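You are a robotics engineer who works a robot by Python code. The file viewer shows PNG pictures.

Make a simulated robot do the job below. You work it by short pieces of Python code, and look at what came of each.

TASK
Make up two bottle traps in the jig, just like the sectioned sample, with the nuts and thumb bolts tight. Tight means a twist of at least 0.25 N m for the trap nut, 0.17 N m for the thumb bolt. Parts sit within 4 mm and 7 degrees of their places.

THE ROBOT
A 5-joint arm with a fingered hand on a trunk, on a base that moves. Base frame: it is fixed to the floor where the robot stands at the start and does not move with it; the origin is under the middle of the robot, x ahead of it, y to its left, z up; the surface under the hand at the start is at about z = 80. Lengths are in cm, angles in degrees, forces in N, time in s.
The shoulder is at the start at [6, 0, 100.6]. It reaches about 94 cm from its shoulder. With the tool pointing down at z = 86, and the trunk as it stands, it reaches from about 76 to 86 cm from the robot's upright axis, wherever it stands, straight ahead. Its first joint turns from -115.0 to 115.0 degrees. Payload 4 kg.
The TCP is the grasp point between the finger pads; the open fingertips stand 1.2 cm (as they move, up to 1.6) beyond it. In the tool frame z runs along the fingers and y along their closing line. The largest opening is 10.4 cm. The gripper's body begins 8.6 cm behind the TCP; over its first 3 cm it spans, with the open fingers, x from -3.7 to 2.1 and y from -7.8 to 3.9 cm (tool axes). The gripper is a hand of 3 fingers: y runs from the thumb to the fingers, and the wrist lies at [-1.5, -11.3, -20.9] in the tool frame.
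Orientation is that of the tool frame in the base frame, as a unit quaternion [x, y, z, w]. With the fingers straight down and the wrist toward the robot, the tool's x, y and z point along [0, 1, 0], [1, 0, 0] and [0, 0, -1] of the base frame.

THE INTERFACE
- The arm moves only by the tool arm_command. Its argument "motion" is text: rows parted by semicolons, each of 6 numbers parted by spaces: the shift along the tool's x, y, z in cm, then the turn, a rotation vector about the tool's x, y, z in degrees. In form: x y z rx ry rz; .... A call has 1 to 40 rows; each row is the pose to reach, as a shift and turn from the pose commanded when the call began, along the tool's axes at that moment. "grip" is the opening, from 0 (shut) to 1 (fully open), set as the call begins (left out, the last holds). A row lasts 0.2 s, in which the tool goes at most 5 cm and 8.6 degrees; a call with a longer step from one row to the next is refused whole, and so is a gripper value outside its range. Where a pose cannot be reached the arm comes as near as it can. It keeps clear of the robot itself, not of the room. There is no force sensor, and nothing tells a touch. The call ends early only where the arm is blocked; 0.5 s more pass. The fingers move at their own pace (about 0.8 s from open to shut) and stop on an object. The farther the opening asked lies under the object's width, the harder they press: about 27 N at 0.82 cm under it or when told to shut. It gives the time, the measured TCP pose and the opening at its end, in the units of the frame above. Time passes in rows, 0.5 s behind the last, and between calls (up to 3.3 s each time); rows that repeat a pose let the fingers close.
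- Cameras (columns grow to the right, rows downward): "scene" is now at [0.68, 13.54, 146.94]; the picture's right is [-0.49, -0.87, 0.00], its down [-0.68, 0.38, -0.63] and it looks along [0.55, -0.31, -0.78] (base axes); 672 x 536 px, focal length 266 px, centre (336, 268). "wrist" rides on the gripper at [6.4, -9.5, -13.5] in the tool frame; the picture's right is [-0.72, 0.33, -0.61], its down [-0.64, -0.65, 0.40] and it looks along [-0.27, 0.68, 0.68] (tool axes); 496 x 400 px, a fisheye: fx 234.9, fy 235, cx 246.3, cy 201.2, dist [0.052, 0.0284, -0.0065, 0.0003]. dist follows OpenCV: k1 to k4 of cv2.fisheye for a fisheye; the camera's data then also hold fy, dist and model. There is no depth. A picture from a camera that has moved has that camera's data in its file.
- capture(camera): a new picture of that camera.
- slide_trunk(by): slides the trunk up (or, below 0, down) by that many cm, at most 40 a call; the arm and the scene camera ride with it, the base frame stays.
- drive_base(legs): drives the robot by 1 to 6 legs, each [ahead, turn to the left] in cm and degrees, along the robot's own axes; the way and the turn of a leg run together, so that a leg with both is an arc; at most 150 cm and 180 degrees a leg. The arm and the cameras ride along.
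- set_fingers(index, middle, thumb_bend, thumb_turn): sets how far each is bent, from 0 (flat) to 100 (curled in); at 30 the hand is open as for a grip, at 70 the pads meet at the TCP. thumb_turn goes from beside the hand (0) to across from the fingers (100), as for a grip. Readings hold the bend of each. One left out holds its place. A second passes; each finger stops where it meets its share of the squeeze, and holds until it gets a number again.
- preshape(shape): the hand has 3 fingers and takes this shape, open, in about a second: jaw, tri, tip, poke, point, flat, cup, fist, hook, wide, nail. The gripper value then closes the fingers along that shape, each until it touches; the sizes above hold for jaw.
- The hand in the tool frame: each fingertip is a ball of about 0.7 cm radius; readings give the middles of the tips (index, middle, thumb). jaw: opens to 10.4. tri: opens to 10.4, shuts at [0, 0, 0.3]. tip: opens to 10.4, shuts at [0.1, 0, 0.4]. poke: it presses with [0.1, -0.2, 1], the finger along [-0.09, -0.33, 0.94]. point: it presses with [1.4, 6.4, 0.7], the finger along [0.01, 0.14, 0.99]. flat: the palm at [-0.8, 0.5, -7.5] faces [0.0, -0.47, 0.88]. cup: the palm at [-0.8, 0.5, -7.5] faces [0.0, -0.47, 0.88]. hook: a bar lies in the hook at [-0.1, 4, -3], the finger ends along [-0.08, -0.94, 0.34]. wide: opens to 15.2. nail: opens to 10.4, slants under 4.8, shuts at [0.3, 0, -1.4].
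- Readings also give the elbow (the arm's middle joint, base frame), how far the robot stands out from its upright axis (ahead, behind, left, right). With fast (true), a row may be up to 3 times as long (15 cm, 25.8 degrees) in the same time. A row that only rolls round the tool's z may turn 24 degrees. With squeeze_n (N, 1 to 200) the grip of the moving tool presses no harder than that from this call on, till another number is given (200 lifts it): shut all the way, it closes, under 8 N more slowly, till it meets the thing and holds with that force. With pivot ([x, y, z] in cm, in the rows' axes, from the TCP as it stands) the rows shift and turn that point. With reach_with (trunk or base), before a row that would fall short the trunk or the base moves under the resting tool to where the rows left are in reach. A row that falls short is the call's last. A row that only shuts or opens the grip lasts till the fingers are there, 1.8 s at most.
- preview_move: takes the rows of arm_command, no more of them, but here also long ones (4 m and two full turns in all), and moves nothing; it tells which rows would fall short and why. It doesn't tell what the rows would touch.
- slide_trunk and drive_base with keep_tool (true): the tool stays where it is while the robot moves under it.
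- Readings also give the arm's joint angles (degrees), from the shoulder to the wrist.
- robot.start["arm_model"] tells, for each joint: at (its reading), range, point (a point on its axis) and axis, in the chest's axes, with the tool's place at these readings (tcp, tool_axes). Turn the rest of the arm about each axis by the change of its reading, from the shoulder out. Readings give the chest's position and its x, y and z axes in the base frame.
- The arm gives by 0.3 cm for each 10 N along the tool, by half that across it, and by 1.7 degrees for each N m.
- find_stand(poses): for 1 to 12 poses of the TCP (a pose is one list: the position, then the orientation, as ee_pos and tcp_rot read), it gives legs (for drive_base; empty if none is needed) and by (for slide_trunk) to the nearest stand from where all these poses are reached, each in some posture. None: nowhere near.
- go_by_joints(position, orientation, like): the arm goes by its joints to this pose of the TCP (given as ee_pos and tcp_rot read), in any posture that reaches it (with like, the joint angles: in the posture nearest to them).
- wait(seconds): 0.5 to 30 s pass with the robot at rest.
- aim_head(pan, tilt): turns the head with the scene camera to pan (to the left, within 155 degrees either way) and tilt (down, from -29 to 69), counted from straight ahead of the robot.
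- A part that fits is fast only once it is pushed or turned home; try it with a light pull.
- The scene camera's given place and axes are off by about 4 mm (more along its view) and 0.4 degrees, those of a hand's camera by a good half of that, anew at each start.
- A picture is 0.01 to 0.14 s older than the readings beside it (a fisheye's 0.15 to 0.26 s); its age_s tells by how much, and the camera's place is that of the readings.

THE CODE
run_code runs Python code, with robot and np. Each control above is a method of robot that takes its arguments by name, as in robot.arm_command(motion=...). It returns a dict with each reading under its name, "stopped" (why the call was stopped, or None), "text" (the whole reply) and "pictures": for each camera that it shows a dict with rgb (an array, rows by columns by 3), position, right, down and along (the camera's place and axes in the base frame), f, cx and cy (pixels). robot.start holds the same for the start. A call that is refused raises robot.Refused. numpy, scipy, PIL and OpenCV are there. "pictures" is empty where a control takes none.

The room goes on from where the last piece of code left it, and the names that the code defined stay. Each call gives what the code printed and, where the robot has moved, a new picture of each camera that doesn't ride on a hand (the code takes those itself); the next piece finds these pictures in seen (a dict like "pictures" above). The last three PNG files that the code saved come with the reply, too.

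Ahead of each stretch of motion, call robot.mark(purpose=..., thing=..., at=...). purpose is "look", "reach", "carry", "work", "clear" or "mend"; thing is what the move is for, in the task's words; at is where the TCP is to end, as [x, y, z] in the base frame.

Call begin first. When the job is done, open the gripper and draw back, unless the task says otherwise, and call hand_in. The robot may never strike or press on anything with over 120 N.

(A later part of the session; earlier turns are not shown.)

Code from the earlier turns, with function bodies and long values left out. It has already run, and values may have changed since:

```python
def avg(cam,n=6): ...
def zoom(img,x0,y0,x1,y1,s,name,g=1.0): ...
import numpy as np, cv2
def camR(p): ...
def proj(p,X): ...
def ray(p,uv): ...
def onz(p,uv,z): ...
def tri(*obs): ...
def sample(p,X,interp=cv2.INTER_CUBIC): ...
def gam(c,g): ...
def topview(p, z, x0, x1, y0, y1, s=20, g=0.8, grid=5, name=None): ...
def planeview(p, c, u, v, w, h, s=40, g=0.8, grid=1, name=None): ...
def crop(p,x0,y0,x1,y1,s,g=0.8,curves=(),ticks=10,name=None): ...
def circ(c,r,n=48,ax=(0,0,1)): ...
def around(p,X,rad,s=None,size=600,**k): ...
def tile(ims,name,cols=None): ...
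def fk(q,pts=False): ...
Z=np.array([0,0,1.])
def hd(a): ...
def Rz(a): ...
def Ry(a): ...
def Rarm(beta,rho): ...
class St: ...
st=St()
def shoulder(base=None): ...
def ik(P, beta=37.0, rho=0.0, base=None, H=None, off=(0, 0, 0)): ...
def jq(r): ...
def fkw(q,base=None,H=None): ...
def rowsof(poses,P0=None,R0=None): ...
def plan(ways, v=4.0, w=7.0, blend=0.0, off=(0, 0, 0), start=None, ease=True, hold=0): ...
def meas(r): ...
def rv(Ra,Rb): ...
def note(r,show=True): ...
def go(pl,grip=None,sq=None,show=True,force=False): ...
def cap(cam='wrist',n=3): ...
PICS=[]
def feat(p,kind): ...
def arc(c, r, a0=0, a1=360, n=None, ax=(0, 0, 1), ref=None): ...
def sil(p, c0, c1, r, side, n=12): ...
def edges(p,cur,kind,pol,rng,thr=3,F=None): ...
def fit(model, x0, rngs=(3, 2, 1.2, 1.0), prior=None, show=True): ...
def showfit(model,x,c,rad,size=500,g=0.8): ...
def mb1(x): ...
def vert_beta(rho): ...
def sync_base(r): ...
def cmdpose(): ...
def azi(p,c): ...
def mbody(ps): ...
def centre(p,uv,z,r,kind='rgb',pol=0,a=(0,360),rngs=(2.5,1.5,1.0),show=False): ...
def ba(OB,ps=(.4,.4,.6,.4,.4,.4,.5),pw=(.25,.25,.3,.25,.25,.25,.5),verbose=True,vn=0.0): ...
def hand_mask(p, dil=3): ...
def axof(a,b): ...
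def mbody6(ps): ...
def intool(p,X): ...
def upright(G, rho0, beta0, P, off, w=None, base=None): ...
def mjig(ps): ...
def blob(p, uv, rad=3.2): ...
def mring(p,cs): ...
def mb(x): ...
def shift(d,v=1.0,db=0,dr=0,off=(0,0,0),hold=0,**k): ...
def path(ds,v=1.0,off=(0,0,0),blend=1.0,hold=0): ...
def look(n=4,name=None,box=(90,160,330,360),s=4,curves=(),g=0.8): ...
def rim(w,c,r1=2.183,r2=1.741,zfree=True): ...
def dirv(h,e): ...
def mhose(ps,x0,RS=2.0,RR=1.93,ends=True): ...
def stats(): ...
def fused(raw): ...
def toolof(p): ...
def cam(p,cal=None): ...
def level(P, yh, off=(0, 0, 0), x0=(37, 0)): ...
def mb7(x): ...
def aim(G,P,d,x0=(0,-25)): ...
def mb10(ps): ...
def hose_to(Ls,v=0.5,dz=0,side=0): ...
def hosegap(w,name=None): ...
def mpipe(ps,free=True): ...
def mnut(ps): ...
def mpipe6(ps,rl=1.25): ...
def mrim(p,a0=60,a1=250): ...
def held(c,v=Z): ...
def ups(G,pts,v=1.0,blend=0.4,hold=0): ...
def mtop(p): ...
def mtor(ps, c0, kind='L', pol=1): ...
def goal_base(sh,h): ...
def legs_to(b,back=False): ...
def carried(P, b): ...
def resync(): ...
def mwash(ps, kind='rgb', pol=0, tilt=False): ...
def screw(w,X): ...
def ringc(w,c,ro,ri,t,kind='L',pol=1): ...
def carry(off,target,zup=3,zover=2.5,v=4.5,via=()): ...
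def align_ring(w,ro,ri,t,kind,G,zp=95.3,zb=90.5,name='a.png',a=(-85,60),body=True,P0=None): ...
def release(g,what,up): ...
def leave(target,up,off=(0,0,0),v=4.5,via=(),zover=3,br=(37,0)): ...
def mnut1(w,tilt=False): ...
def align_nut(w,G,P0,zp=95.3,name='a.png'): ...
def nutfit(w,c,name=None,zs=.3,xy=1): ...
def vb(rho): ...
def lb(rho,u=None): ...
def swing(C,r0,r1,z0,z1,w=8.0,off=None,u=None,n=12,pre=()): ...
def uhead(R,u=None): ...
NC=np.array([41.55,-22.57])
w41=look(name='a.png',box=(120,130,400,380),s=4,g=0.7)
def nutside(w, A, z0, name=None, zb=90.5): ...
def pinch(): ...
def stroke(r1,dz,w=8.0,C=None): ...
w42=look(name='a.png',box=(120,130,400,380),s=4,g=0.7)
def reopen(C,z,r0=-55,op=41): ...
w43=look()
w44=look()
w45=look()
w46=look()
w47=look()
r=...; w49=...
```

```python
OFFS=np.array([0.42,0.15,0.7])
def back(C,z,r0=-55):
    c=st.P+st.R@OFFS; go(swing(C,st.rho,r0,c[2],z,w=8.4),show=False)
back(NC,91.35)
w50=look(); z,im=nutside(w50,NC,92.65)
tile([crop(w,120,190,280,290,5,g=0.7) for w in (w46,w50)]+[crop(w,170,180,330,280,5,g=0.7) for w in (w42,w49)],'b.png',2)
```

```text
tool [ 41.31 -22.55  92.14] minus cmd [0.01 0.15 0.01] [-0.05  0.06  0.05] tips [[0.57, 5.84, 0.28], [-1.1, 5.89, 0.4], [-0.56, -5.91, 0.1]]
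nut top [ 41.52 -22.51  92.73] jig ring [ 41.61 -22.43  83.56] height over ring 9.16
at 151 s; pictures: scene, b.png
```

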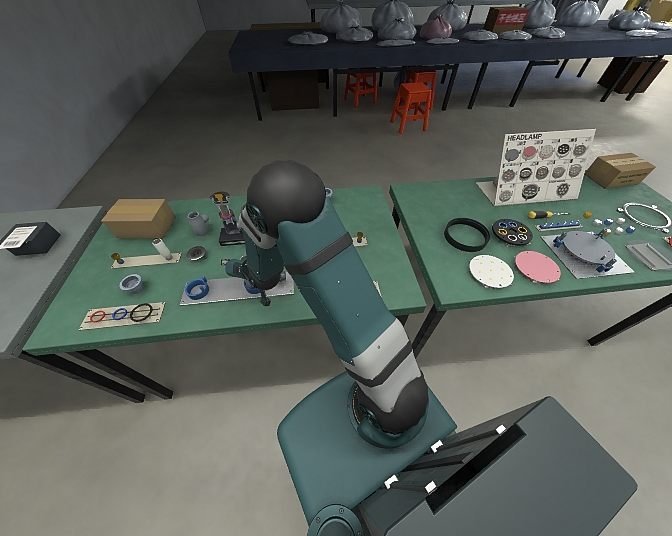

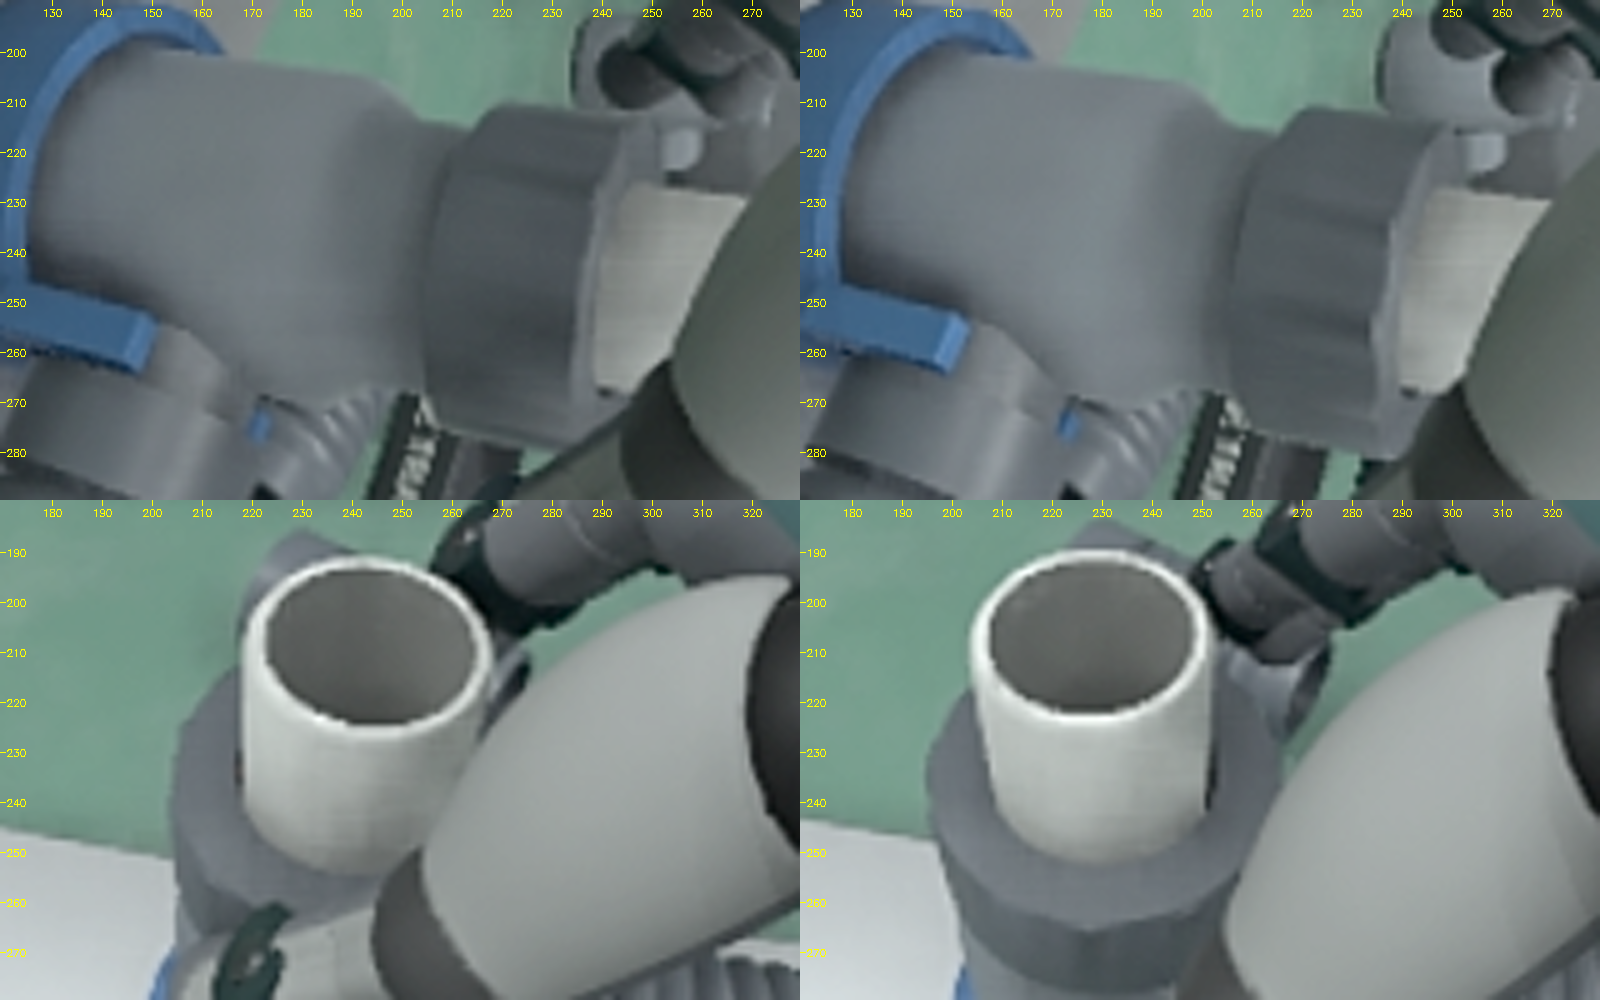

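```python
def cone_sil(p,c0,r0,c1,r1,side,n=8):
    a=sil(p,c0,c1,r0,side,2); b=sil(p,c0,c1,r1,side,2); P0=a[0][0]; P1=b[0][1]; t=np.linspace(0.15,0.85,n)[:,None]
    T=(P1-P0)/np.linalg.norm(P1-P0); return P0+(P1-P0)*t,np.tile(T,(n,1)),np.tile(a[2][0],(n,1))
def nuth(w,A,z0=92.7,size=600,show=False):
    def m(x):
        v=axof(x[3],x[4])[:,2]; b=np.array(x[:3]); c=b+v*x[5]+np.r_[x[6],x[7],0]; az=azi(w,c)
        return [(w,sil(w,b-v*6,b-v*3,2.78,1),'ng',-1),(w,cone_sil(w,b-v*2.45,2.78,b-v*1.55,2.2,1),'ng',-1),(w,sil(w,b-v*1.4,b-v*0.9,2.2,1,4),'ng',-1),
                (w,sil(w,b-v*2.9,b-v*2.6,2.78,-1,4),'rgb',0),(w,cone_sil(w,b-v*2.45,2.78,b-v*1.55,2.2,-1),'rgb',0),
                (w,arc(c,2.603,az+120,az+240,n=20,ax=v),'L',-1),(w,arc(c-v*2.33,2.603,az+110,az+250,n=24,ax=v),'L',1),(w,sil(w,c-v*.4,c-v*1.9,2.603,1),'rgb',0),(w,sil(w,c-v*.4,c-v*1.9,2.603,-1),'rgb',0),(w,arc(c,1.67,az+125,az+235,n=12,ax=v),'L',-1)]
    x=fit(m,[A[0],A[1],90.5,0,0,z0-90.5,0,0],prior=[.05,.05,.3,1,1,1,.05,.05],rngs=(4,3,2,1.2,1),show=show)
    return x,around(w,[A[0],A[1],89.5],5,size=size,curves=[k[1][0] for k in m(x)],g=0.7)
ims=[]
for w in (w41,w44,w46,w50):
    x,im=nuth(w,NC,show=True); ims.append(im)
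tile(ims,'c.png',2)
```

```text
fit [ 41.589 -22.426  90.462   0.474  -2.323   2.432   0.018   0.095] sd [0.068 0.038 0.048 0.417 0.85  0.06  0.056 0.058] n 72 med 0.22 per curve [(4, 12), (1, 8), (0, 4), (4, 4), (8, 8), (14, 20), (12, 24), (11, 12), (0, 12), (10, 12)]
fit [ 42.527 -22.201  90.376  -5.546  12.194   1.616   0.      0.021] sd [0.063 0.031 0.031 0.28  0.684 0.033 0.045 0.03 ] n 79 med 0.2 per curve [(5, 12), (1, 8), (4, 4), (4, 4), (8, 8), (11, 20), (16, 24), (10, 12), (0, 12), (12, 12)]
fit [ 41.556 -22.556  90.415   0.731  -2.092   2.386   0.002  -0.027] sd [0.054 0.029 0.038 0.355 0.793 0.057 0.057 0.046] n 89 med 0.28 per curve [(4, 12), (6, 8), (0, 4), (4, 4), (8, 8), (17, 20), (14, 24), (9, 12), (7, 12), (12, 12)]
fit [ 41.527 -22.371  90.379   0.619  -5.333   2.666  -0.135  -0.237] sd [0.064 0.02  0.024 0.316 0.701 0.054 0.084 0.03 ] n 85 med 0.22 per curve [(2, 12), (7, 8), (4, 4), (0, 4), (8, 8), (14, 20), (16, 24), (11, 12), (7, 12), (8, 12)]
at 151 s; pictures: c.png
```

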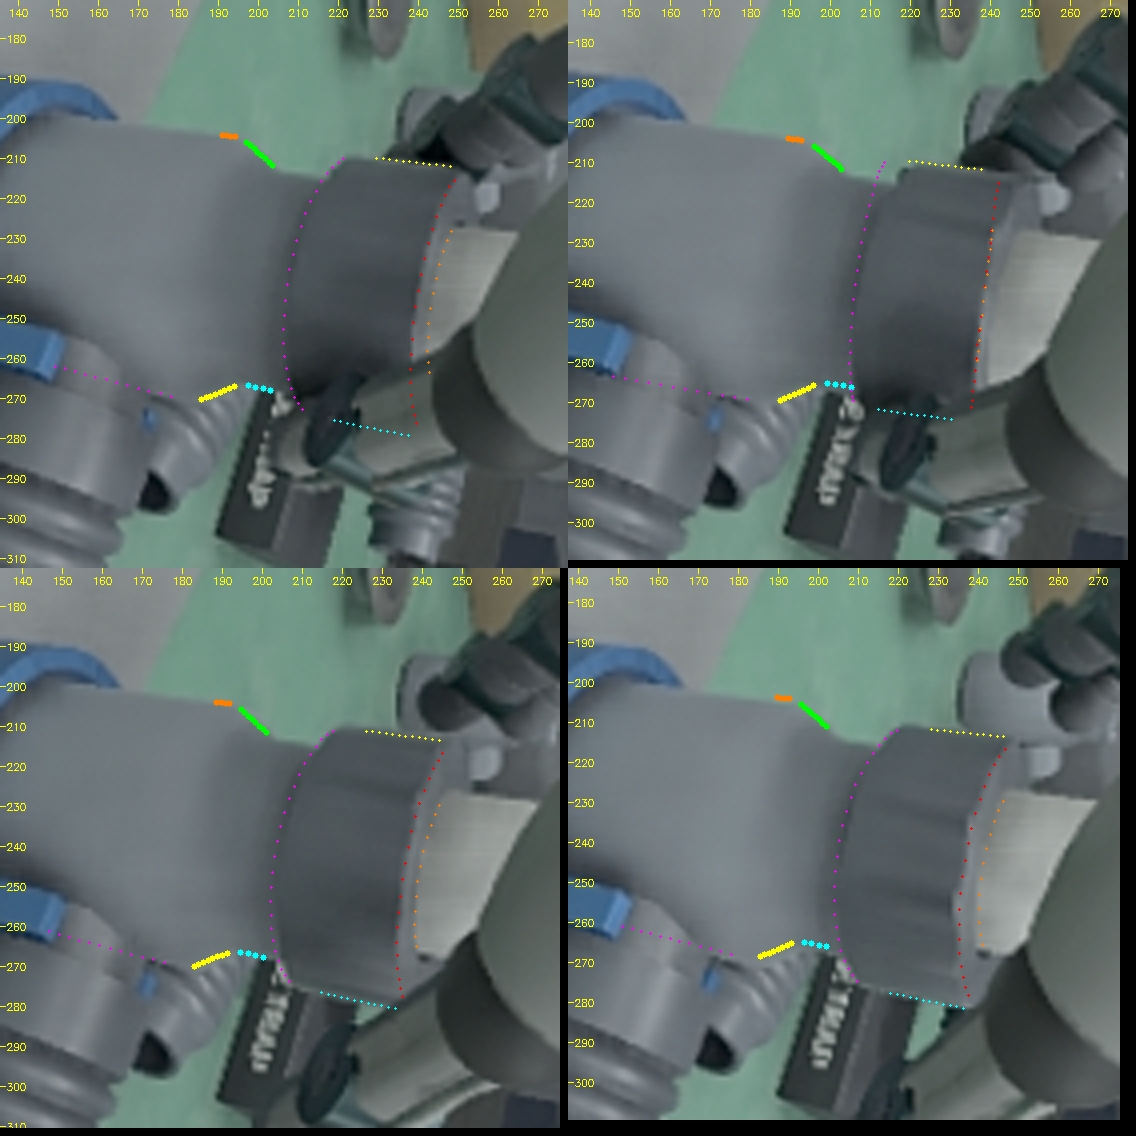

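```python
def sideprof(w,A,zc=89.5,s=50):
    d=np.r_[A,zc]-w['position']; d[2]=0; d/=np.linalg.norm(d); u=np.cross(d,Z)   # u to the right
    im=planeview(w,[A[0],A[1],zc],u,Z,8,9,s=s,g=1.0,grid=0).astype(float)
    ng=cv2.GaussianBlur((im[...,0]+im[...,2])/2-im[...,1],(0,0),1.5); L=cv2.GaussianBlur(im.mean(2),(0,0),1.5)
    zz=zc+4.5-(np.arange(9*s)+.5)/s; xx=(np.arange(8*s)+.5)/s-4
    def cross(col):
        # heights at which this column enters/leaves green
        g=ng[:,col]; th=(np.percentile(g,3)+np.percentile(g,90))/2; i=np.where(np.diff((g>th).astype(int))!=0)[0]
        return zz[i]
    # left outline of body and neck
    def edge(z):
        g=ng[int((zc+4.5-z)*s)]; th=(g[:20].mean()+g[90:130].mean())/2; return xx[np.argmax(g>th)]
    xb=np.mean([edge(z) for z in np.arange(86.5,87.7,.1)])
    out=[cross(int((xb+o+4)*s)) for o in (0.3,0.36,0.42)]
    res=[ [z for z in c if 87.8<z<89.3][:1]+[z for z in c if 89.3<=z<91.3][-1:] for c in out]
    # nut's lower edge in the middle: darkest line
    mid=L[:,int((xb+2.78+4-0.8)*s):int((xb+2.78+4+0.8)*s)].mean(1); gm=np.gradient(mid); sel=(zz>88.7)&(zz<90.5); zl=zz[sel][np.argmax(gm[sel])]
    sel=(zz>91)&(zz<93.4); zt=zz[sel][np.argmin(gm[sel])]
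    sh=np.mean([r[0] for r in res if len(r)==2]); nb=np.mean([r[1] for r in res if len(r)==2])
    print('xb %.2f shoulder %.2f nut corner %.2f (%.2f) lower edge %.2f hole edge %.2f'%(xb,sh,nb-sh,nb,zl-sh,zt-sh))
    return planeview(w,[A[0],A[1],zc],u,Z,8,9,s=s,g=0.7)
tile([sideprof(w,NC) for w in (w41,w44,w46,w50)],'d.png')
```

```text
xb -2.91 shoulder 88.58 nut corner 1.45 (90.03) lower edge 0.61 hole edge 3.57
xb -2.78 shoulder 88.78 nut corner 1.41 (90.18) lower edge 0.51 hole edge 3.49
xb -2.82 shoulder 88.60 nut corner 1.37 (89.97) lower edge 0.69 hole edge 3.43
xb -2.83 shoulder 88.68 nut corner 1.31 (89.99) lower edge 0.37 hole edge 3.31
at 151 s; pictures: d.png
```

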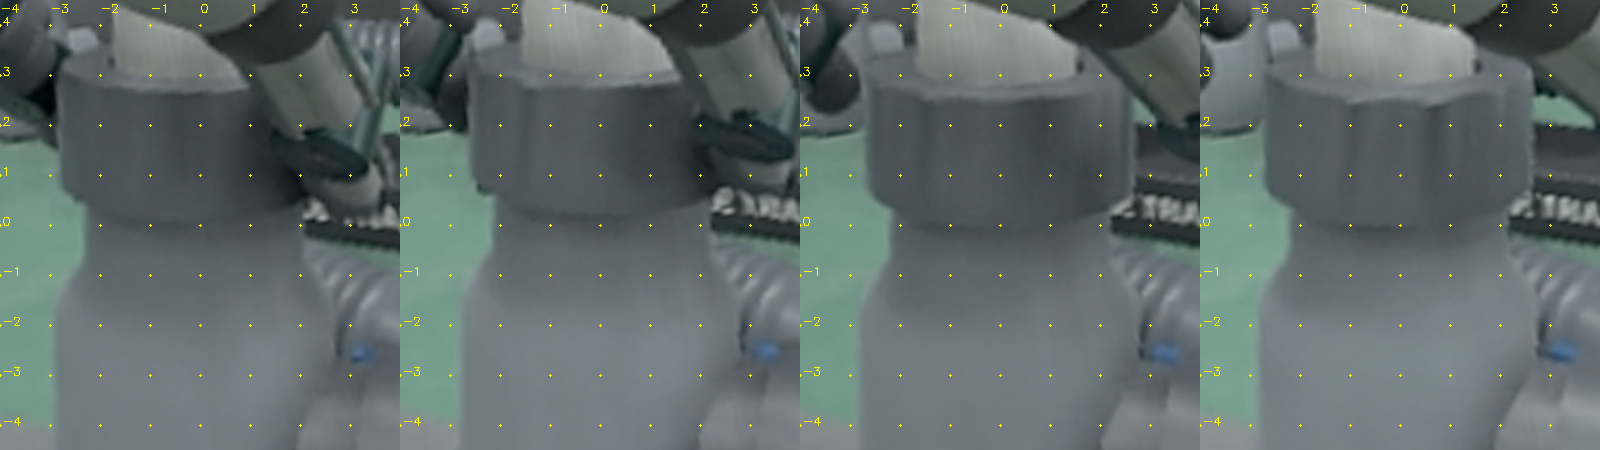

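```python
HIST=[]
def cycle(C,z,dz=-0.25,last=False,prof=sideprof):
    r=robot.set_fingers(index=70,thumb_bend=70); note(r,False); print('shut',r['fingertips'][0],r['fingertips'][2])
    if abs(pinch()[0][1]-OFFS[1])>0.4: print('OFF CENTRE'); return False
    stroke(55,dz); w=look(n=2); tw=rv(st.R,toolof(w)[1])[2]
    r=robot.set_fingers(index=30,thumb_bend=28); note(r,False); w2=look(n=2); tw2=rv(st.R,toolof(w2)[1])[2]
    print('twist held %.2f free %.2f'%(tw,tw2)); 
    if r['fingertips'][0][1]<4.3 or r['fingertips'][2][1]>-4.2: print('NOT OPEN',r['fingertips']); return False
    if last or tw-tw2>0.35: return False
    back(C,z); w3=look(n=3); HIST.append(prof(w3,C)); return True
ok=cycle(NC,91.3)
if ok: ok=cycle(NC,91.2)
tile(HIST[-3:],'a.png')
```

```text
shut [0.88, 3.51, 0.72] [-0.12, -2.68, 0.56]
t 155.9 stopped None ee [41.02, -22.83, 91.5] err [-0.01  0.02  0.01] rot err [ 0.1  0.1 -0. ] w 4.77 bend [46.0, 30.0, 63.0, 100.0] q [ -8.5  34.1 121.8 -24.   55.1] H 112.68
turned 85.5 pinch z 91.44 tips [[0.95, 3.59, 0.71], [-1.1, 5.89, 0.4], [-0.14, -2.58, 0.48]]
tool [ 40.96 -22.8   91.53] minus cmd [-0.07  0.05  0.04] [0.   0.07 0.01] tips [[0.95, 3.59, 0.71], [-1.1, 5.89, 0.4], [-0.14, -2.58, 0.48]]
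tool [ 40.89 -22.81  91.45] minus cmd [-0.14  0.05 -0.04] [-0.07  0.14  0.05] tips [[0.8, 4.91, 0.67], [-1.1, 5.89, 0.4], [-0.63, -5.63, 0.23]]
twist held 0.01 free 0.05
tool [ 41.25 -22.72  92.05] minus cmd [-0.04 -0.02 -0.03] [-0.16 -0.1   0.09] tips [[0.67, 5.83, 0.28], [-1.1, 5.89, 0.4], [-0.65, -6.12, 0.06]]
xb -2.71 shoulder 88.56 nut corner 1.23 (89.79) lower edge 0.27 hole edge 3.25
shut [0.95, 3.58, 0.64] [-0.17, -2.82, 0.66]
t 166.0 stopped None ee [40.98, -22.99, 91.51] err [-0.07 -0.08  0.07] rot err [ 0.  -0.1 -0.1] w 4.84 bend [45.0, 30.0, 66.0, 100.0] q [ -8.4  34.  121.4 -22.6  55. ] H 112.68
turned 86.6 pinch z 91.37 tips [[0.88, 3.68, 0.57], [-1.1, 5.89, 0.4], [-0.2, -2.6, 0.58]]
tool [ 41.02 -22.88  91.45] minus cmd [-0.04  0.03  0.01] [ 0.05 -0.13  0.01] tips [[0.88, 3.68, 0.57], [-1.1, 5.89, 0.4], [-0.2, -2.6, 0.58]]
tool [ 41.06 -22.92  91.33] minus cmd [ 0.01 -0.01 -0.11] [ 0.09 -0.08 -0.01] tips [[0.78, 4.83, 0.57], [-1.1, 5.89, 0.4], [-0.6, -6.05, 0.16]]
twist held 0.01 free -0.01
tool [ 41.21 -22.65  91.95] minus cmd [-0.08  0.05 -0.03] [ 0.03  0.13 -0.08] tips [[0.55, 5.87, 0.27], [-1.1, 5.89, 0.4], [-0.6, -6.05, 0.16]]
xb -2.85 shoulder 88.56 nut corner 1.24 (89.80) lower edge 0.27 hole edge 3.27
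at 171 s; pictures: scene, a.png
```

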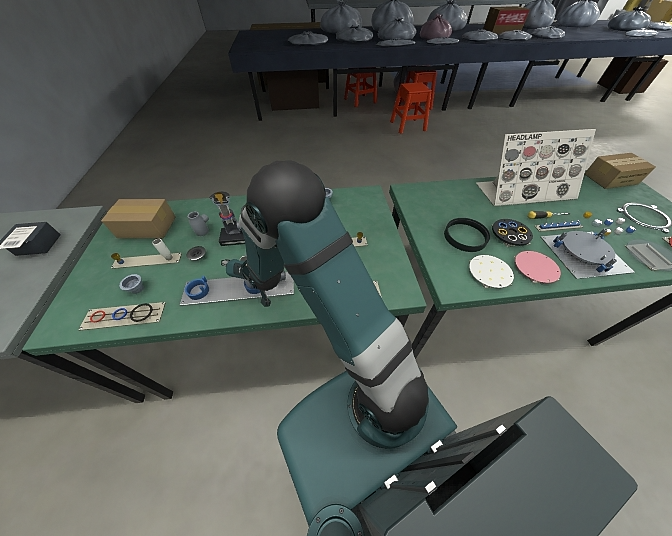

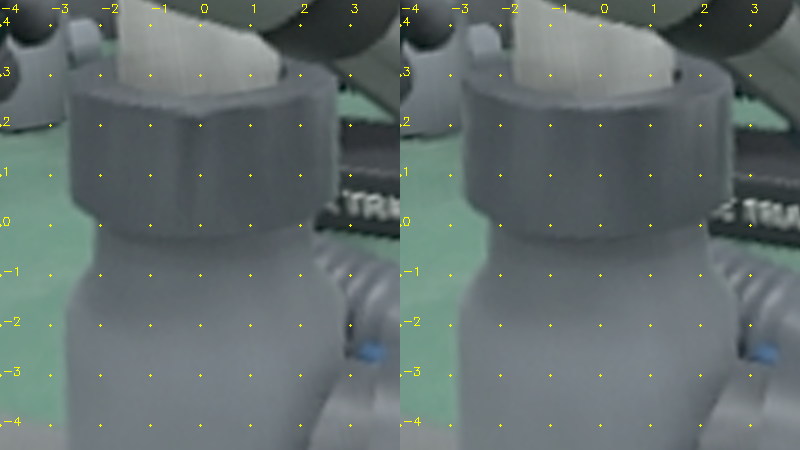

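```python
WP=[p for p in PICS if p.get('model')=='fisheye']
for i,p in enumerate(WP[-18:]): print(len(WP)-18+i,p['r']['t'],jq(p['r'])[4],p['r']['bend'])
def unwrap(w,A,z0,z1,r=2.6):
    az=azi(w,A)+180; a=np.radians(az+np.linspace(-80,80,640)); zz=np.linspace(z1,z0,100)
    X=np.stack(np.broadcast_arrays(A[0]+r*np.cos(a)[None,:],A[1]+r*np.sin(a)[None,:],zz[:,None]),-1)
    im=sample(w,X).astype(float).mean(2); im=im-cv2.GaussianBlur(im,(0,0),35); im=np.clip(128+im*12,0,255).astype(np.uint8)
    im=np.ascontiguousarray(np.dstack([im]*3))
    for d in range(-180,361,20):
        x=(d-az+80)/160*640
        if 0<x<640: cv2.putText(im,str(d),(int(x),12),0,0.4,(255,255,0),1)
    cv2.putText(im,'t %.0f'%w['r']['t'],(2,95),0,0.4,(255,0,0),1)
    return im
sel=[p for p in WP if p['r']['t']>124]
tile([unwrap(cam(p),NC,90.4,92.6) for p in sel if jq(p['r'])[4]<0],'a.png',1)
tile([crop(cam(p),170,180,300,300,4,g=0.7) for p in sel if jq(p['r'])[4]>0],'b.png',4)
```

```text
40 116.3 -2.9 [31.0, 90.0, 34.0, 97.0]
41 121.8 -2.9 [39.0, 86.0, 43.0, 99.0]
42 126.6 -55.0 [47.0, 30.0, 36.0, 98.0]
43 130.6 55.1 [46.0, 30.0, 36.0, 98.0]
44 136.7 -55.0 [45.0, 30.0, 60.0, 100.0]
45 137.8 -55.0 [48.0, 35.0, 43.0, 99.0]
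46 139.1 -55.0 [45.0, 41.0, 61.0, 100.0]
47 140.3 -55.0 [35.0, 30.0, 35.0, 99.0]
48 141.6 -55.0 [46.0, 30.0, 35.0, 100.0]
49 145.6 55.2 [46.0, 30.0, 36.0, 100.0]
50 146.9 55.0 [34.0, 30.0, 35.0, 100.0]
51 150.8 -55.0 [30.0, 30.0, 34.0, 97.0]
52 155.9 55.1 [46.0, 30.0, 63.0, 100.0]
53 157.1 55.0 [36.0, 30.0, 33.0, 100.0]
54 160.8 -55.2 [31.0, 30.0, 30.0, 98.0]
55 166.0 55.0 [45.0, 30.0, 66.0, 100.0]
56 167.3 55.0 [37.0, 30.0, 35.0, 100.0]
57 171.1 -54.8 [30.0, 30.0, 28.0, 100.0]
at 171 s; pictures: a.png
```

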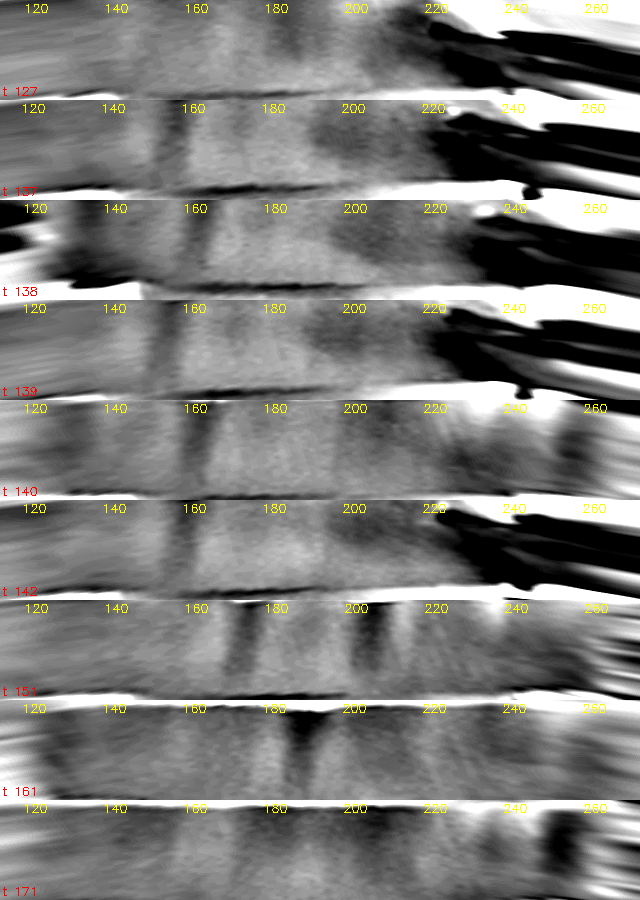

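```python
cnt=[0]
def nm():
    cnt[0]+=1; return 'p%d.png'%cnt[0]
ok=cycle(NC,91.15)
tile(HIST[-3:],nm())
WP=[p for p in PICS if p.get('model')=='fisheye']; sel=[p for p in WP if p['r']['t']>150]
tile([unwrap(cam(p),NC,90.3,92.4) for p in sel if jq(p['r'])[4]<0],nm(),1)
tile([crop(cam(p),170,180,300,300,4,g=0.7) for p in sel if jq(p['r'])[4]>0],nm(),3)
```

```text
shut [0.91, 3.73, 0.66] [-0.26, -2.83, 0.73]
t 176.2 stopped None ee [41.07, -22.77, 91.41] err [-0.03  0.06 -0.03] rot err [ 0.   0.1 -0. ] w 4.69 bend [46.0, 30.0, 32.0, 100.0] q [ -8.5  34.  120.9 -21.6  55.2] H 112.68
turned 86.8 pinch z 91.29 tips [[1.06, 3.49, 0.67], [-1.1, 5.89, 0.4], [-0.23, -2.61, 0.72]]
tool [ 41.09 -22.73  91.43] minus cmd [-0.01  0.1  -0.  ] [ 0.05  0.21 -0.01] tips [[1.06, 3.49, 0.67], [-1.1, 5.89, 0.4], [-0.23, -2.61, 0.72]]
tool [ 41.07 -22.8   91.38] minus cmd [-0.03  0.03 -0.06] [-0.06  0.23  0.07] tips [[0.56, 5.06, 0.51], [-1.1, 5.89, 0.4], [-0.57, -5.4, 0.36]]
twist held -0.01 free 0.07
tool [ 41.28 -22.57  91.84] minus cmd [-0.01  0.13 -0.09] [ 0.11 -0.07  0.05] tips [[0.65, 5.68, 0.23], [-1.1, 5.89, 0.4], [-0.53, -6.01, 0.16]]
xb -2.90 shoulder 88.57 nut corner 1.14 (89.71) lower edge 0.18 hole edge 3.12
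at 181 s; pictures: scene, p1.png, p2.png, p3.png
```

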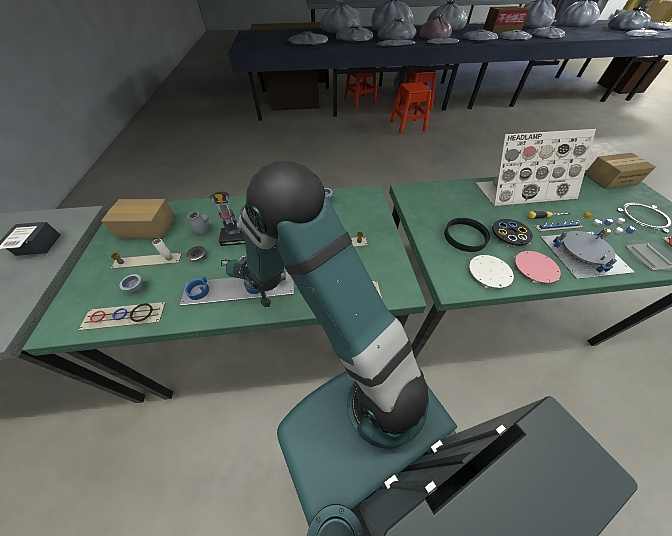

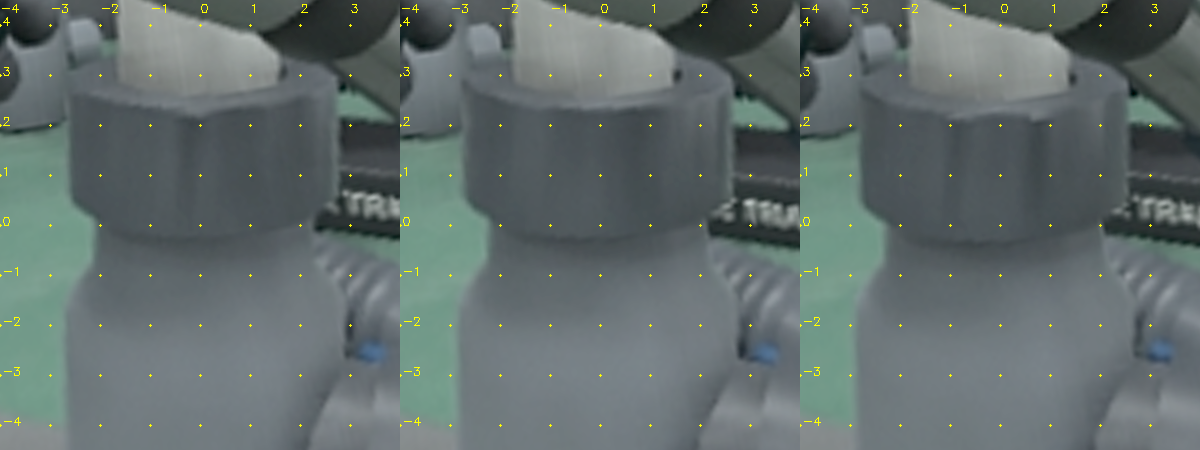

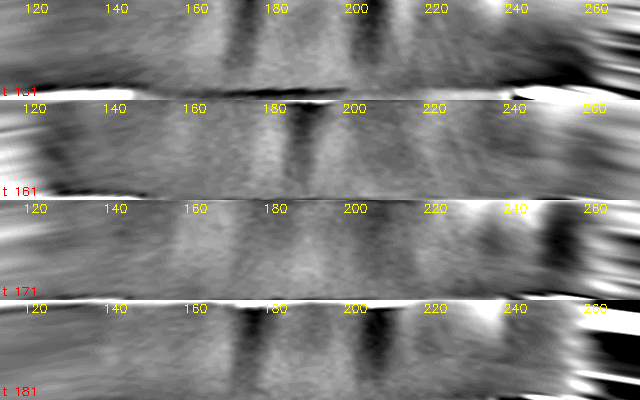

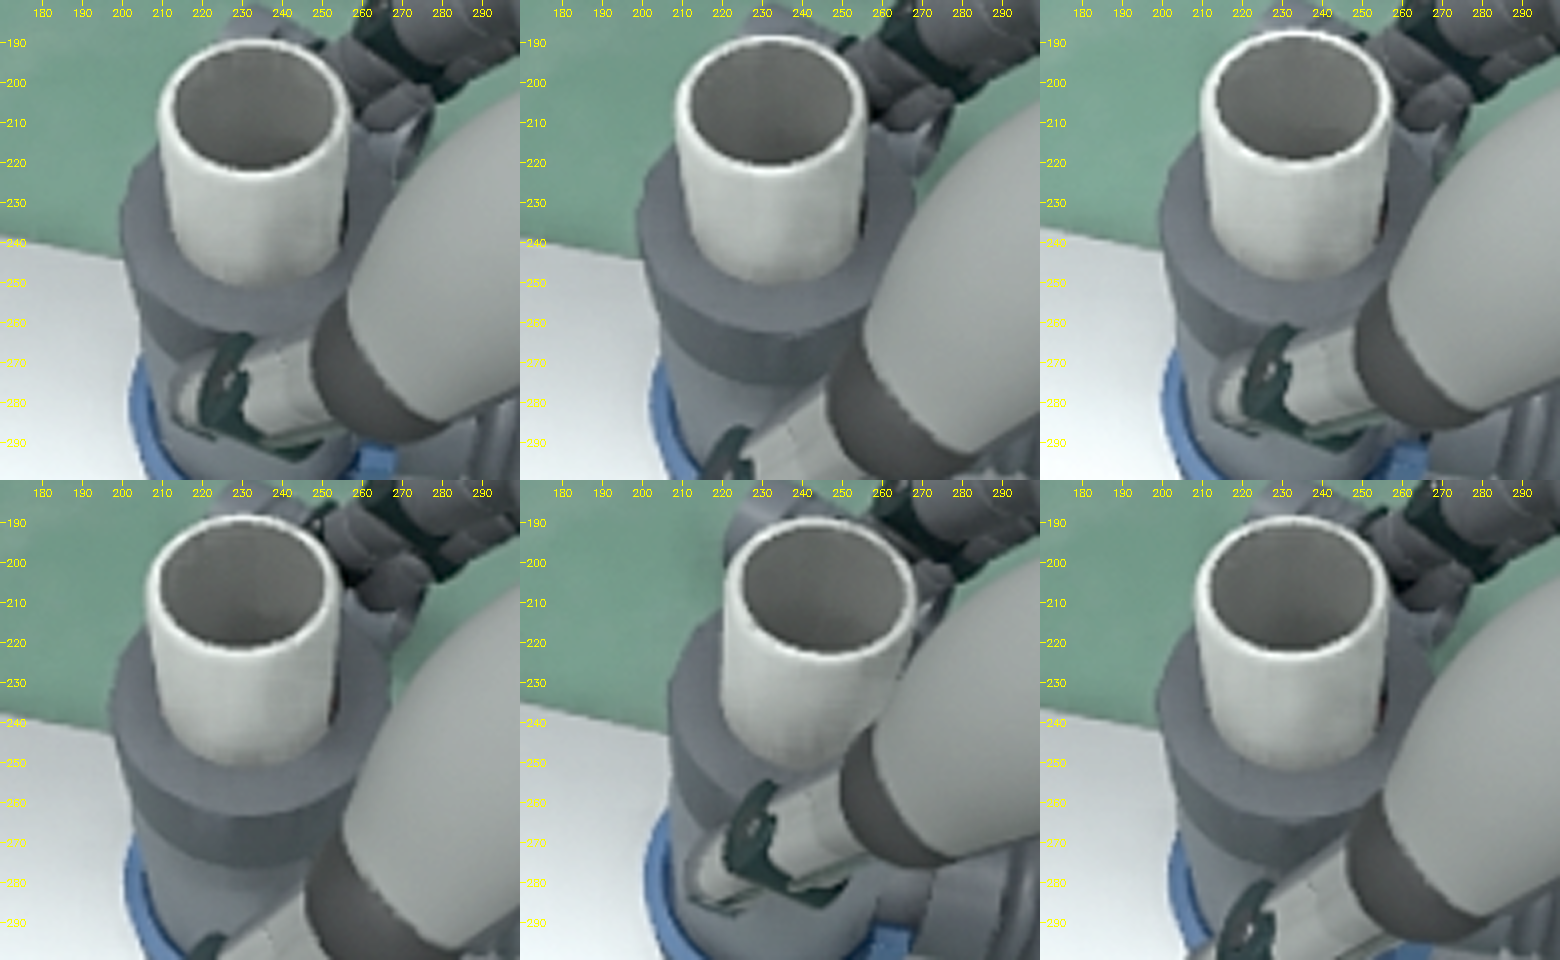

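```python
robot.mark(purpose='work',thing='trap nut (right trap)',at=[41.3,-22.6,91.8])
ok=cycle(NC,91.1)
print(ok)
if ok:
    ok=cycle(NC,91.03); print(ok)
tile(HIST[-4:],nm(),cols=4)
```

```text
shut [0.81, 3.51, 0.64] [-0.31, -2.79, 0.64]
t 186.4 stopped None ee [41.16, -22.87, 91.44] err [-0.03 -0.01 -0.02] rot err [-0.   0.1  0.2] w 4.73 bend [46.0, 30.0, 34.0, 100.0] q [ -8.5  34.1 121.  -22.1  55. ] H 112.68
turned 86.5 pinch z 91.33 tips [[0.95, 3.53, 0.67], [-1.1, 5.89, 0.4], [-0.35, -2.59, 0.68]]
tool [ 41.14 -22.81  91.46] minus cmd [-0.05  0.05 -0.01] [-0.04  0.13  0.13] tips [[0.95, 3.53, 0.67], [-1.1, 5.89, 0.4], [-0.35, -2.59, 0.68]]
tool [ 41.21 -22.83  91.48] minus cmd [0.02 0.03 0.02] [-0.05  0.07  0.12] tips [[0.55, 5.46, 0.37], [-1.1, 5.89, 0.4], [-0.7, -5.87, 0.07]]
twist held 0.13 free 0.12
tool [ 41.34 -22.63  91.82] minus cmd [ 0.04  0.07 -0.06] [ 0.08 -0.16 -0.02] tips [[0.55, 5.46, 0.37], [-1.1, 5.89, 0.4], [-0.68, -5.99, 0.15]]
xb -2.81 shoulder 88.65 nut corner 1.14 (89.79) lower edge 0.16 hole edge 3.16
True
shut [0.88, 3.44, 0.86] [-0.33, -2.88, 0.62]
t 196.7 stopped None ee [41.22, -22.92, 91.4] err [-0.04  0.13  0.03] rot err [ 0.3 -0.1 -0.2] w 4.79 bend [46.0, 30.0, 34.0, 100.0] q [ -8.3  34.4 121.4 -23.9  55.3] H 112.68
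turned 85.2 pinch z 91.18 tips [[0.88, 3.44, 0.86], [-1.1, 5.89, 0.4], [-0.24, -2.78, 0.61]]
tool [ 41.25 -22.87  91.45] minus cmd [-0.01  0.19  0.08] [ 0.27 -0.05 -0.07] tips [[0.88, 3.44, 0.86], [-1.1, 5.89, 0.4], [-0.24, -2.78, 0.61]]
tool [ 41.31 -22.92  91.37] minus cmd [ 0.05  0.13 -0.  ] [ 0.16 -0.04 -0.05] tips [[0.59, 5.15, 0.47], [-1.1, 5.89, 0.4], [-0.67, -5.99, 0.06]]
twist held -0.07 free -0.05
tool [ 41.27 -22.67  91.76] minus cmd [-0.02  0.03 -0.05] [-0.1   0.11  0.08] tips [[0.58, 5.47, 0.35], [-1.1, 5.89, 0.4], [-0.61, -6.0, 0.12]]
xb -2.75 shoulder 88.52 nut corner 1.01 (89.53) lower edge 0.19 hole edge 3.07
True
at 202 s; pictures: scene, p4.png
```

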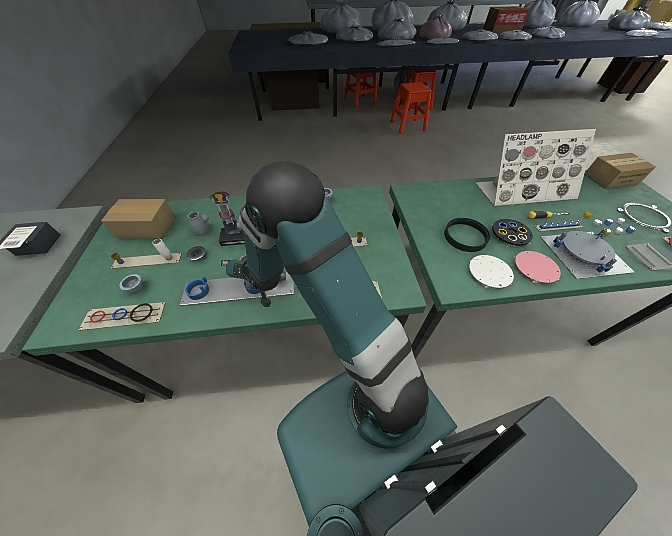

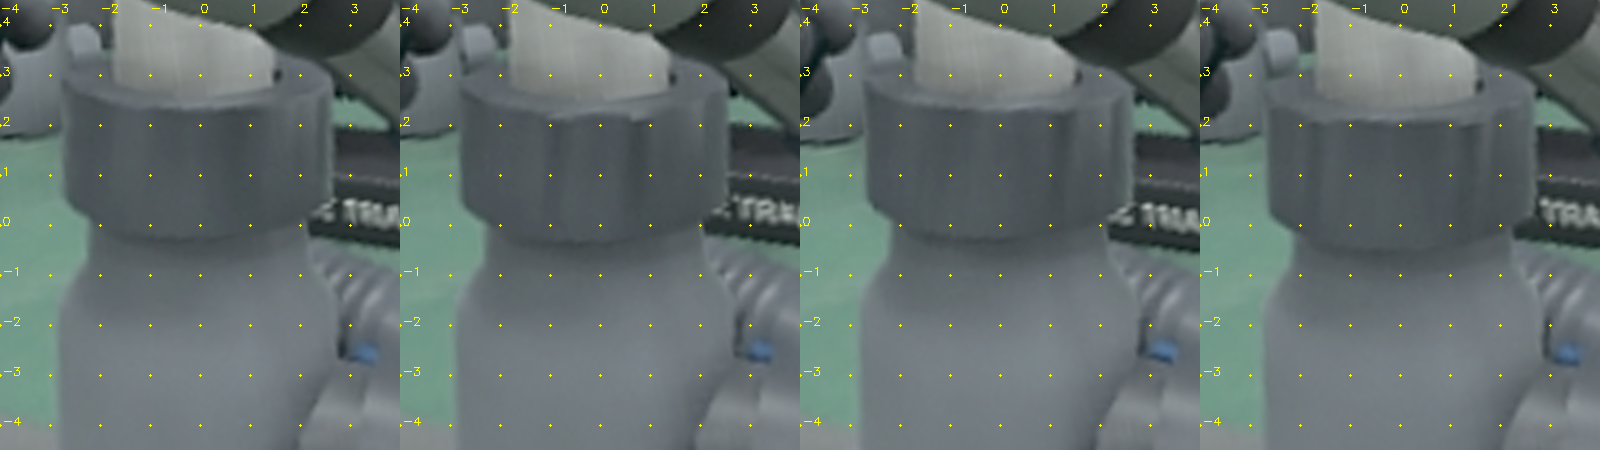

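```python
ok=cycle(NC,90.97)
print(ok)
if ok:
    ok=cycle(NC,90.9); print(ok)
tile(HIST[-4:],nm(),cols=4)
```

```text
shut [0.96, 3.39, 0.87] [-0.25, -2.96, 0.52]
t 206.8 stopped None ee [41.18, -23.24, 91.24] err [-0.02 -0.11  0.06] rot err [-0.   0.1  0.1] w 4.83 bend [45.0, 30.0, 34.0, 100.0] q [ -8.1  34.6 121.7 -24.5  55. ] H 112.68
turned 84.7 pinch z 91.08 tips [[0.96, 3.39, 0.87], [-1.1, 5.89, 0.4], [-0.18, -2.76, 0.7]]
tool [ 41.18 -23.17  91.27] minus cmd [-0.02 -0.03  0.09] [-0.05  0.11  0.02] tips [[0.96, 3.39, 0.87], [-1.1, 5.89, 0.4], [-0.18, -2.76, 0.7]]
tool [ 41.24 -23.12  91.1 ] minus cmd [ 0.04  0.01 -0.08] [-0.14  0.03  0.11] tips [[0.69, 5.71, 0.44], [-1.1, 5.89, 0.4], [-0.73, -5.93, 0.09]]
twist held 0.02 free 0.11
tool [ 41.32 -22.61  91.73] minus cmd [ 0.02  0.09 -0.02] [ 0.02  0.16 -0.06] tips [[0.61, 5.81, 0.37], [-1.1, 5.89, 0.4], [-0.74, -6.07, 0.08]]
xb -2.84 shoulder 88.55 nut corner 0.99 (89.54) lower edge 0.28 hole edge 3.02
True
shut [0.75, 3.34, 0.83] [-0.31, -2.88, 0.58]
t 217.0 stopped None ee [41.27, -22.98, 91.31] err [-0.05  0.09  0.01] rot err [-0.1 -0.   0.2] w 4.79 bend [46.0, 30.0, 35.0, 100.0] q [ -8.2  34.7 121.4 -24.4  55. ] H 112.68
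turned 85.2 pinch z 91.11 tips [[0.9, 3.29, 0.9], [-1.1, 5.89, 0.4], [-0.27, -2.8, 0.58]]
tool [ 41.28 -22.97  91.34] minus cmd [-0.04  0.1   0.04] [-0.06  0.01  0.11] tips [[0.9, 3.29, 0.9], [-1.1, 5.89, 0.4], [-0.27, -2.8, 0.58]]
tool [ 41.37 -23.06  91.19] minus cmd [ 0.05  0.01 -0.11] [-0.02  0.03  0.03] tips [[0.54, 5.26, 0.49], [-1.1, 5.89, 0.4], [-0.69, -5.78, 0.13]]
twist held 0.11 free 0.03
tool [ 41.31 -22.62  91.65] minus cmd [ 0.01  0.08 -0.03] [-0.23  0.02  0.15] tips [[0.57, 5.83, 0.22], [-1.1, 5.89, 0.4], [-0.68, -6.05, 0.13]]
xb -2.81 shoulder 88.54 nut corner 0.89 (89.44) lower edge 0.21 hole edge 2.91
True
at 222 s; pictures: scene, p5.png
```

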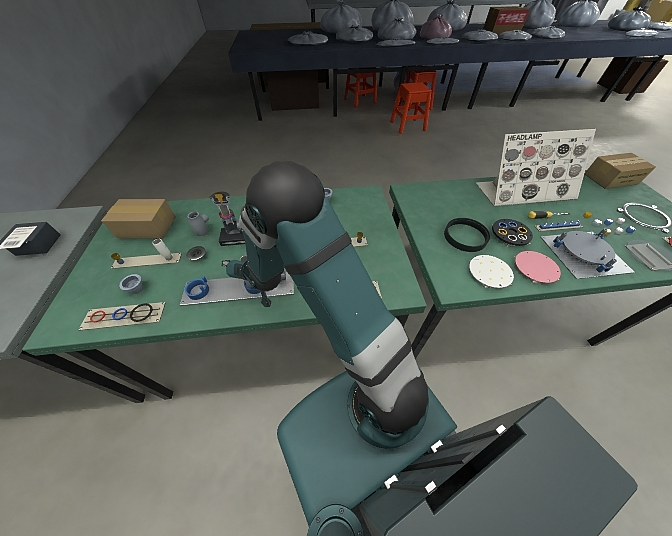

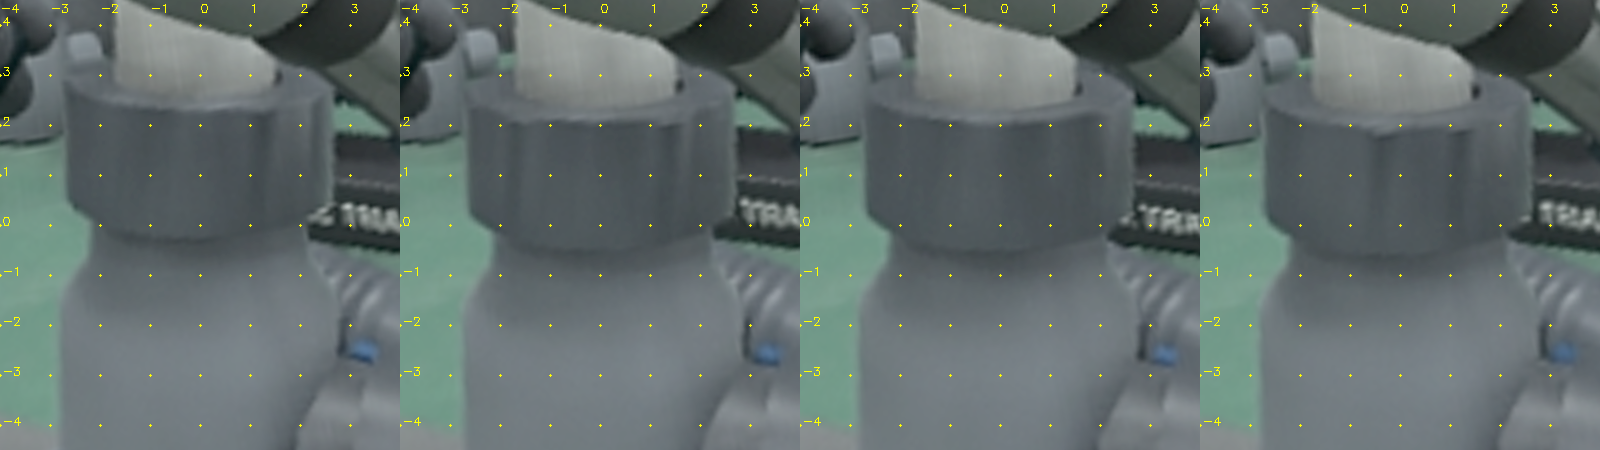

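```python
ok=cycle(NC,90.85)
print(ok)
tile(HIST[-4:],nm(),cols=4)
```

```text
shut [0.84, 3.53, 0.82] [-0.29, -2.76, 0.59]
t 226.9 stopped None ee [41.2, -22.92, 91.48] err [ 0.02 -0.02  0.3 ] rot err [-0.1 -0.3  0. ] w 4.74 bend [45.0, 30.0, 35.0, 100.0] q [ -8.3  34.6 121.6 -24.4  54.9] H 112.68
turned 85.1 pinch z 91.02 tips [[0.84, 3.53, 0.82], [-1.1, 5.89, 0.4], [-0.22, -2.59, 0.57]]
tool [ 41.13 -22.91  91.31] minus cmd [-0.05 -0.02  0.13] [-0.04 -0.16  0.04] tips [[0.84, 3.53, 0.82], [-1.1, 5.89, 0.4], [-0.22, -2.59, 0.57]]
tool [ 41.08 -22.87  91.16] minus cmd [-0.11  0.03 -0.02] [-0.15 -0.09  0.18] tips [[0.7, 5.48, 0.44], [-1.1, 5.89, 0.4], [-0.77, -5.79, 0.12]]
twist held 0.04 free 0.18
tool [ 41.24 -22.64  91.66] minus cmd [-0.05  0.06  0.03] [-0.15  0.04  0.1 ] tips [[0.74, 5.77, 0.34], [-1.1, 5.89, 0.4], [-0.65, -6.0, 0.11]]
xb -2.87 shoulder 88.64 nut corner 0.91 (89.56) lower edge 0.23 hole edge 2.95
True
at 232 s; pictures: scene, p6.png
```

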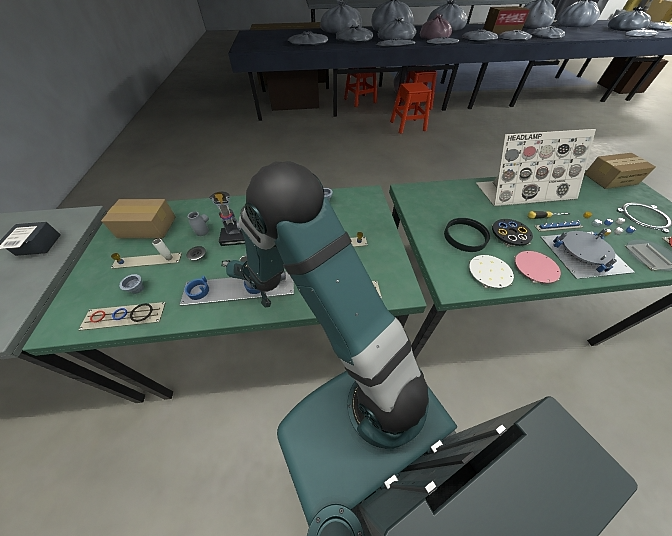

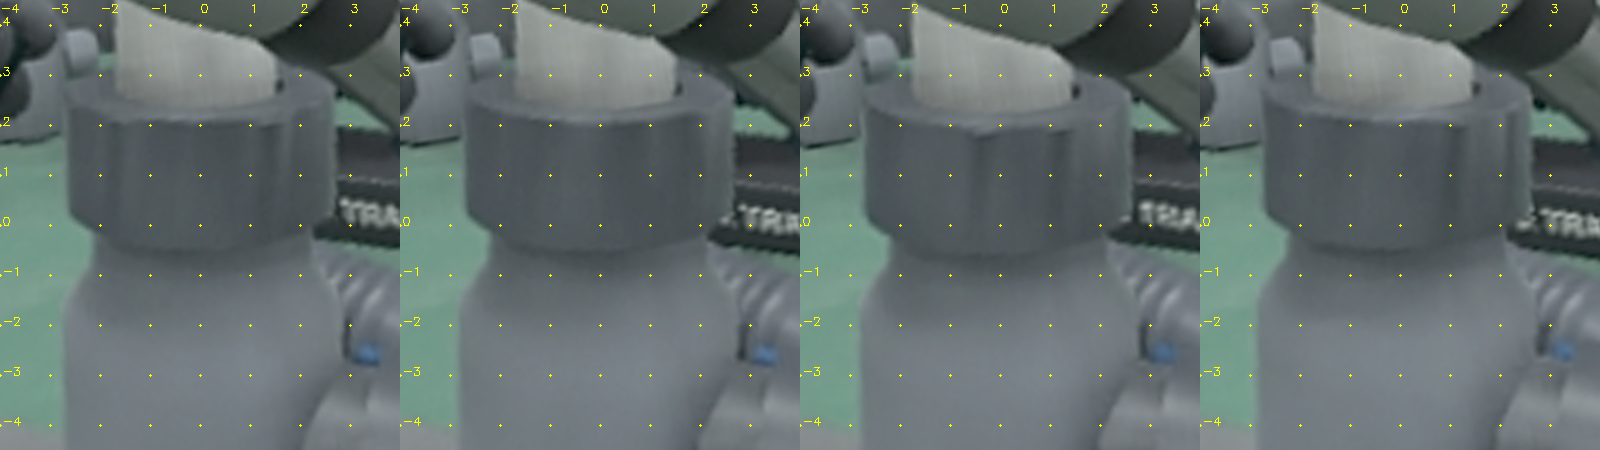

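```python
WH=[look(n=4)]
def prof2(w,A):
    WH.append(w); return sideprof(w,A)
ok=cycle(NC,90.8,prof=prof2)
print(ok)
tile(HIST[-4:],nm(),cols=4)
tile([unwrap(w,np.array(NC),90.0,92.0) for w in WH],nm(),cols=1)
```

```text
tool [ 41.24 -22.64  91.66] minus cmd [-0.05  0.06  0.03] [-0.15  0.04  0.1 ] tips [[0.74, 5.77, 0.34], [-1.1, 5.89, 0.4], [-0.65, -6.0, 0.11]]
shut [0.83, 3.42, 0.82] [-0.27, -2.88, 0.55]
t 237.0 stopped None ee [41.21, -23.05, 91.3] err [-0.02 -0.02  0.2 ] rot err [ 0.1  0.1 -0.1] w 4.78 bend [45.0, 30.0, 35.0, 100.0] q [ -8.2  34.7 121.5 -24.6  55.1] H 112.68
turned 85.1 pinch z 90.97 tips [[1.02, 3.46, 0.86], [-1.1, 5.89, 0.4], [-0.24, -2.64, 0.63]]
tool [ 41.31 -22.99  91.25] minus cmd [0.08 0.04 0.15] [ 0.04  0.04 -0.02] tips [[1.02, 3.46, 0.86], [-1.1, 5.89, 0.4], [-0.24, -2.64, 0.63]]
tool [ 41.18 -22.96  91.09] minus cmd [-0.05  0.07 -0.01] [-0.13  0.13  0.09] tips [[0.63, 5.34, 0.37], [-1.1, 5.89, 0.4], [-0.64, -5.87, 0.03]]
twist held -0.02 free 0.09
tool [ 41.26 -22.71  91.58] minus cmd [-0.04 -0.01  0.  ] [-0.14  0.06  0.02] tips [[0.6, 5.73, 0.31], [-1.1, 5.89, 0.4], [-0.63, -6.15, 0.03]]
xb -2.79 shoulder 88.41 nut corner 0.90 (89.31) lower edge 1.74 hole edge 2.90
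True
at 242 s; pictures: scene, p7.png, p8.png
```

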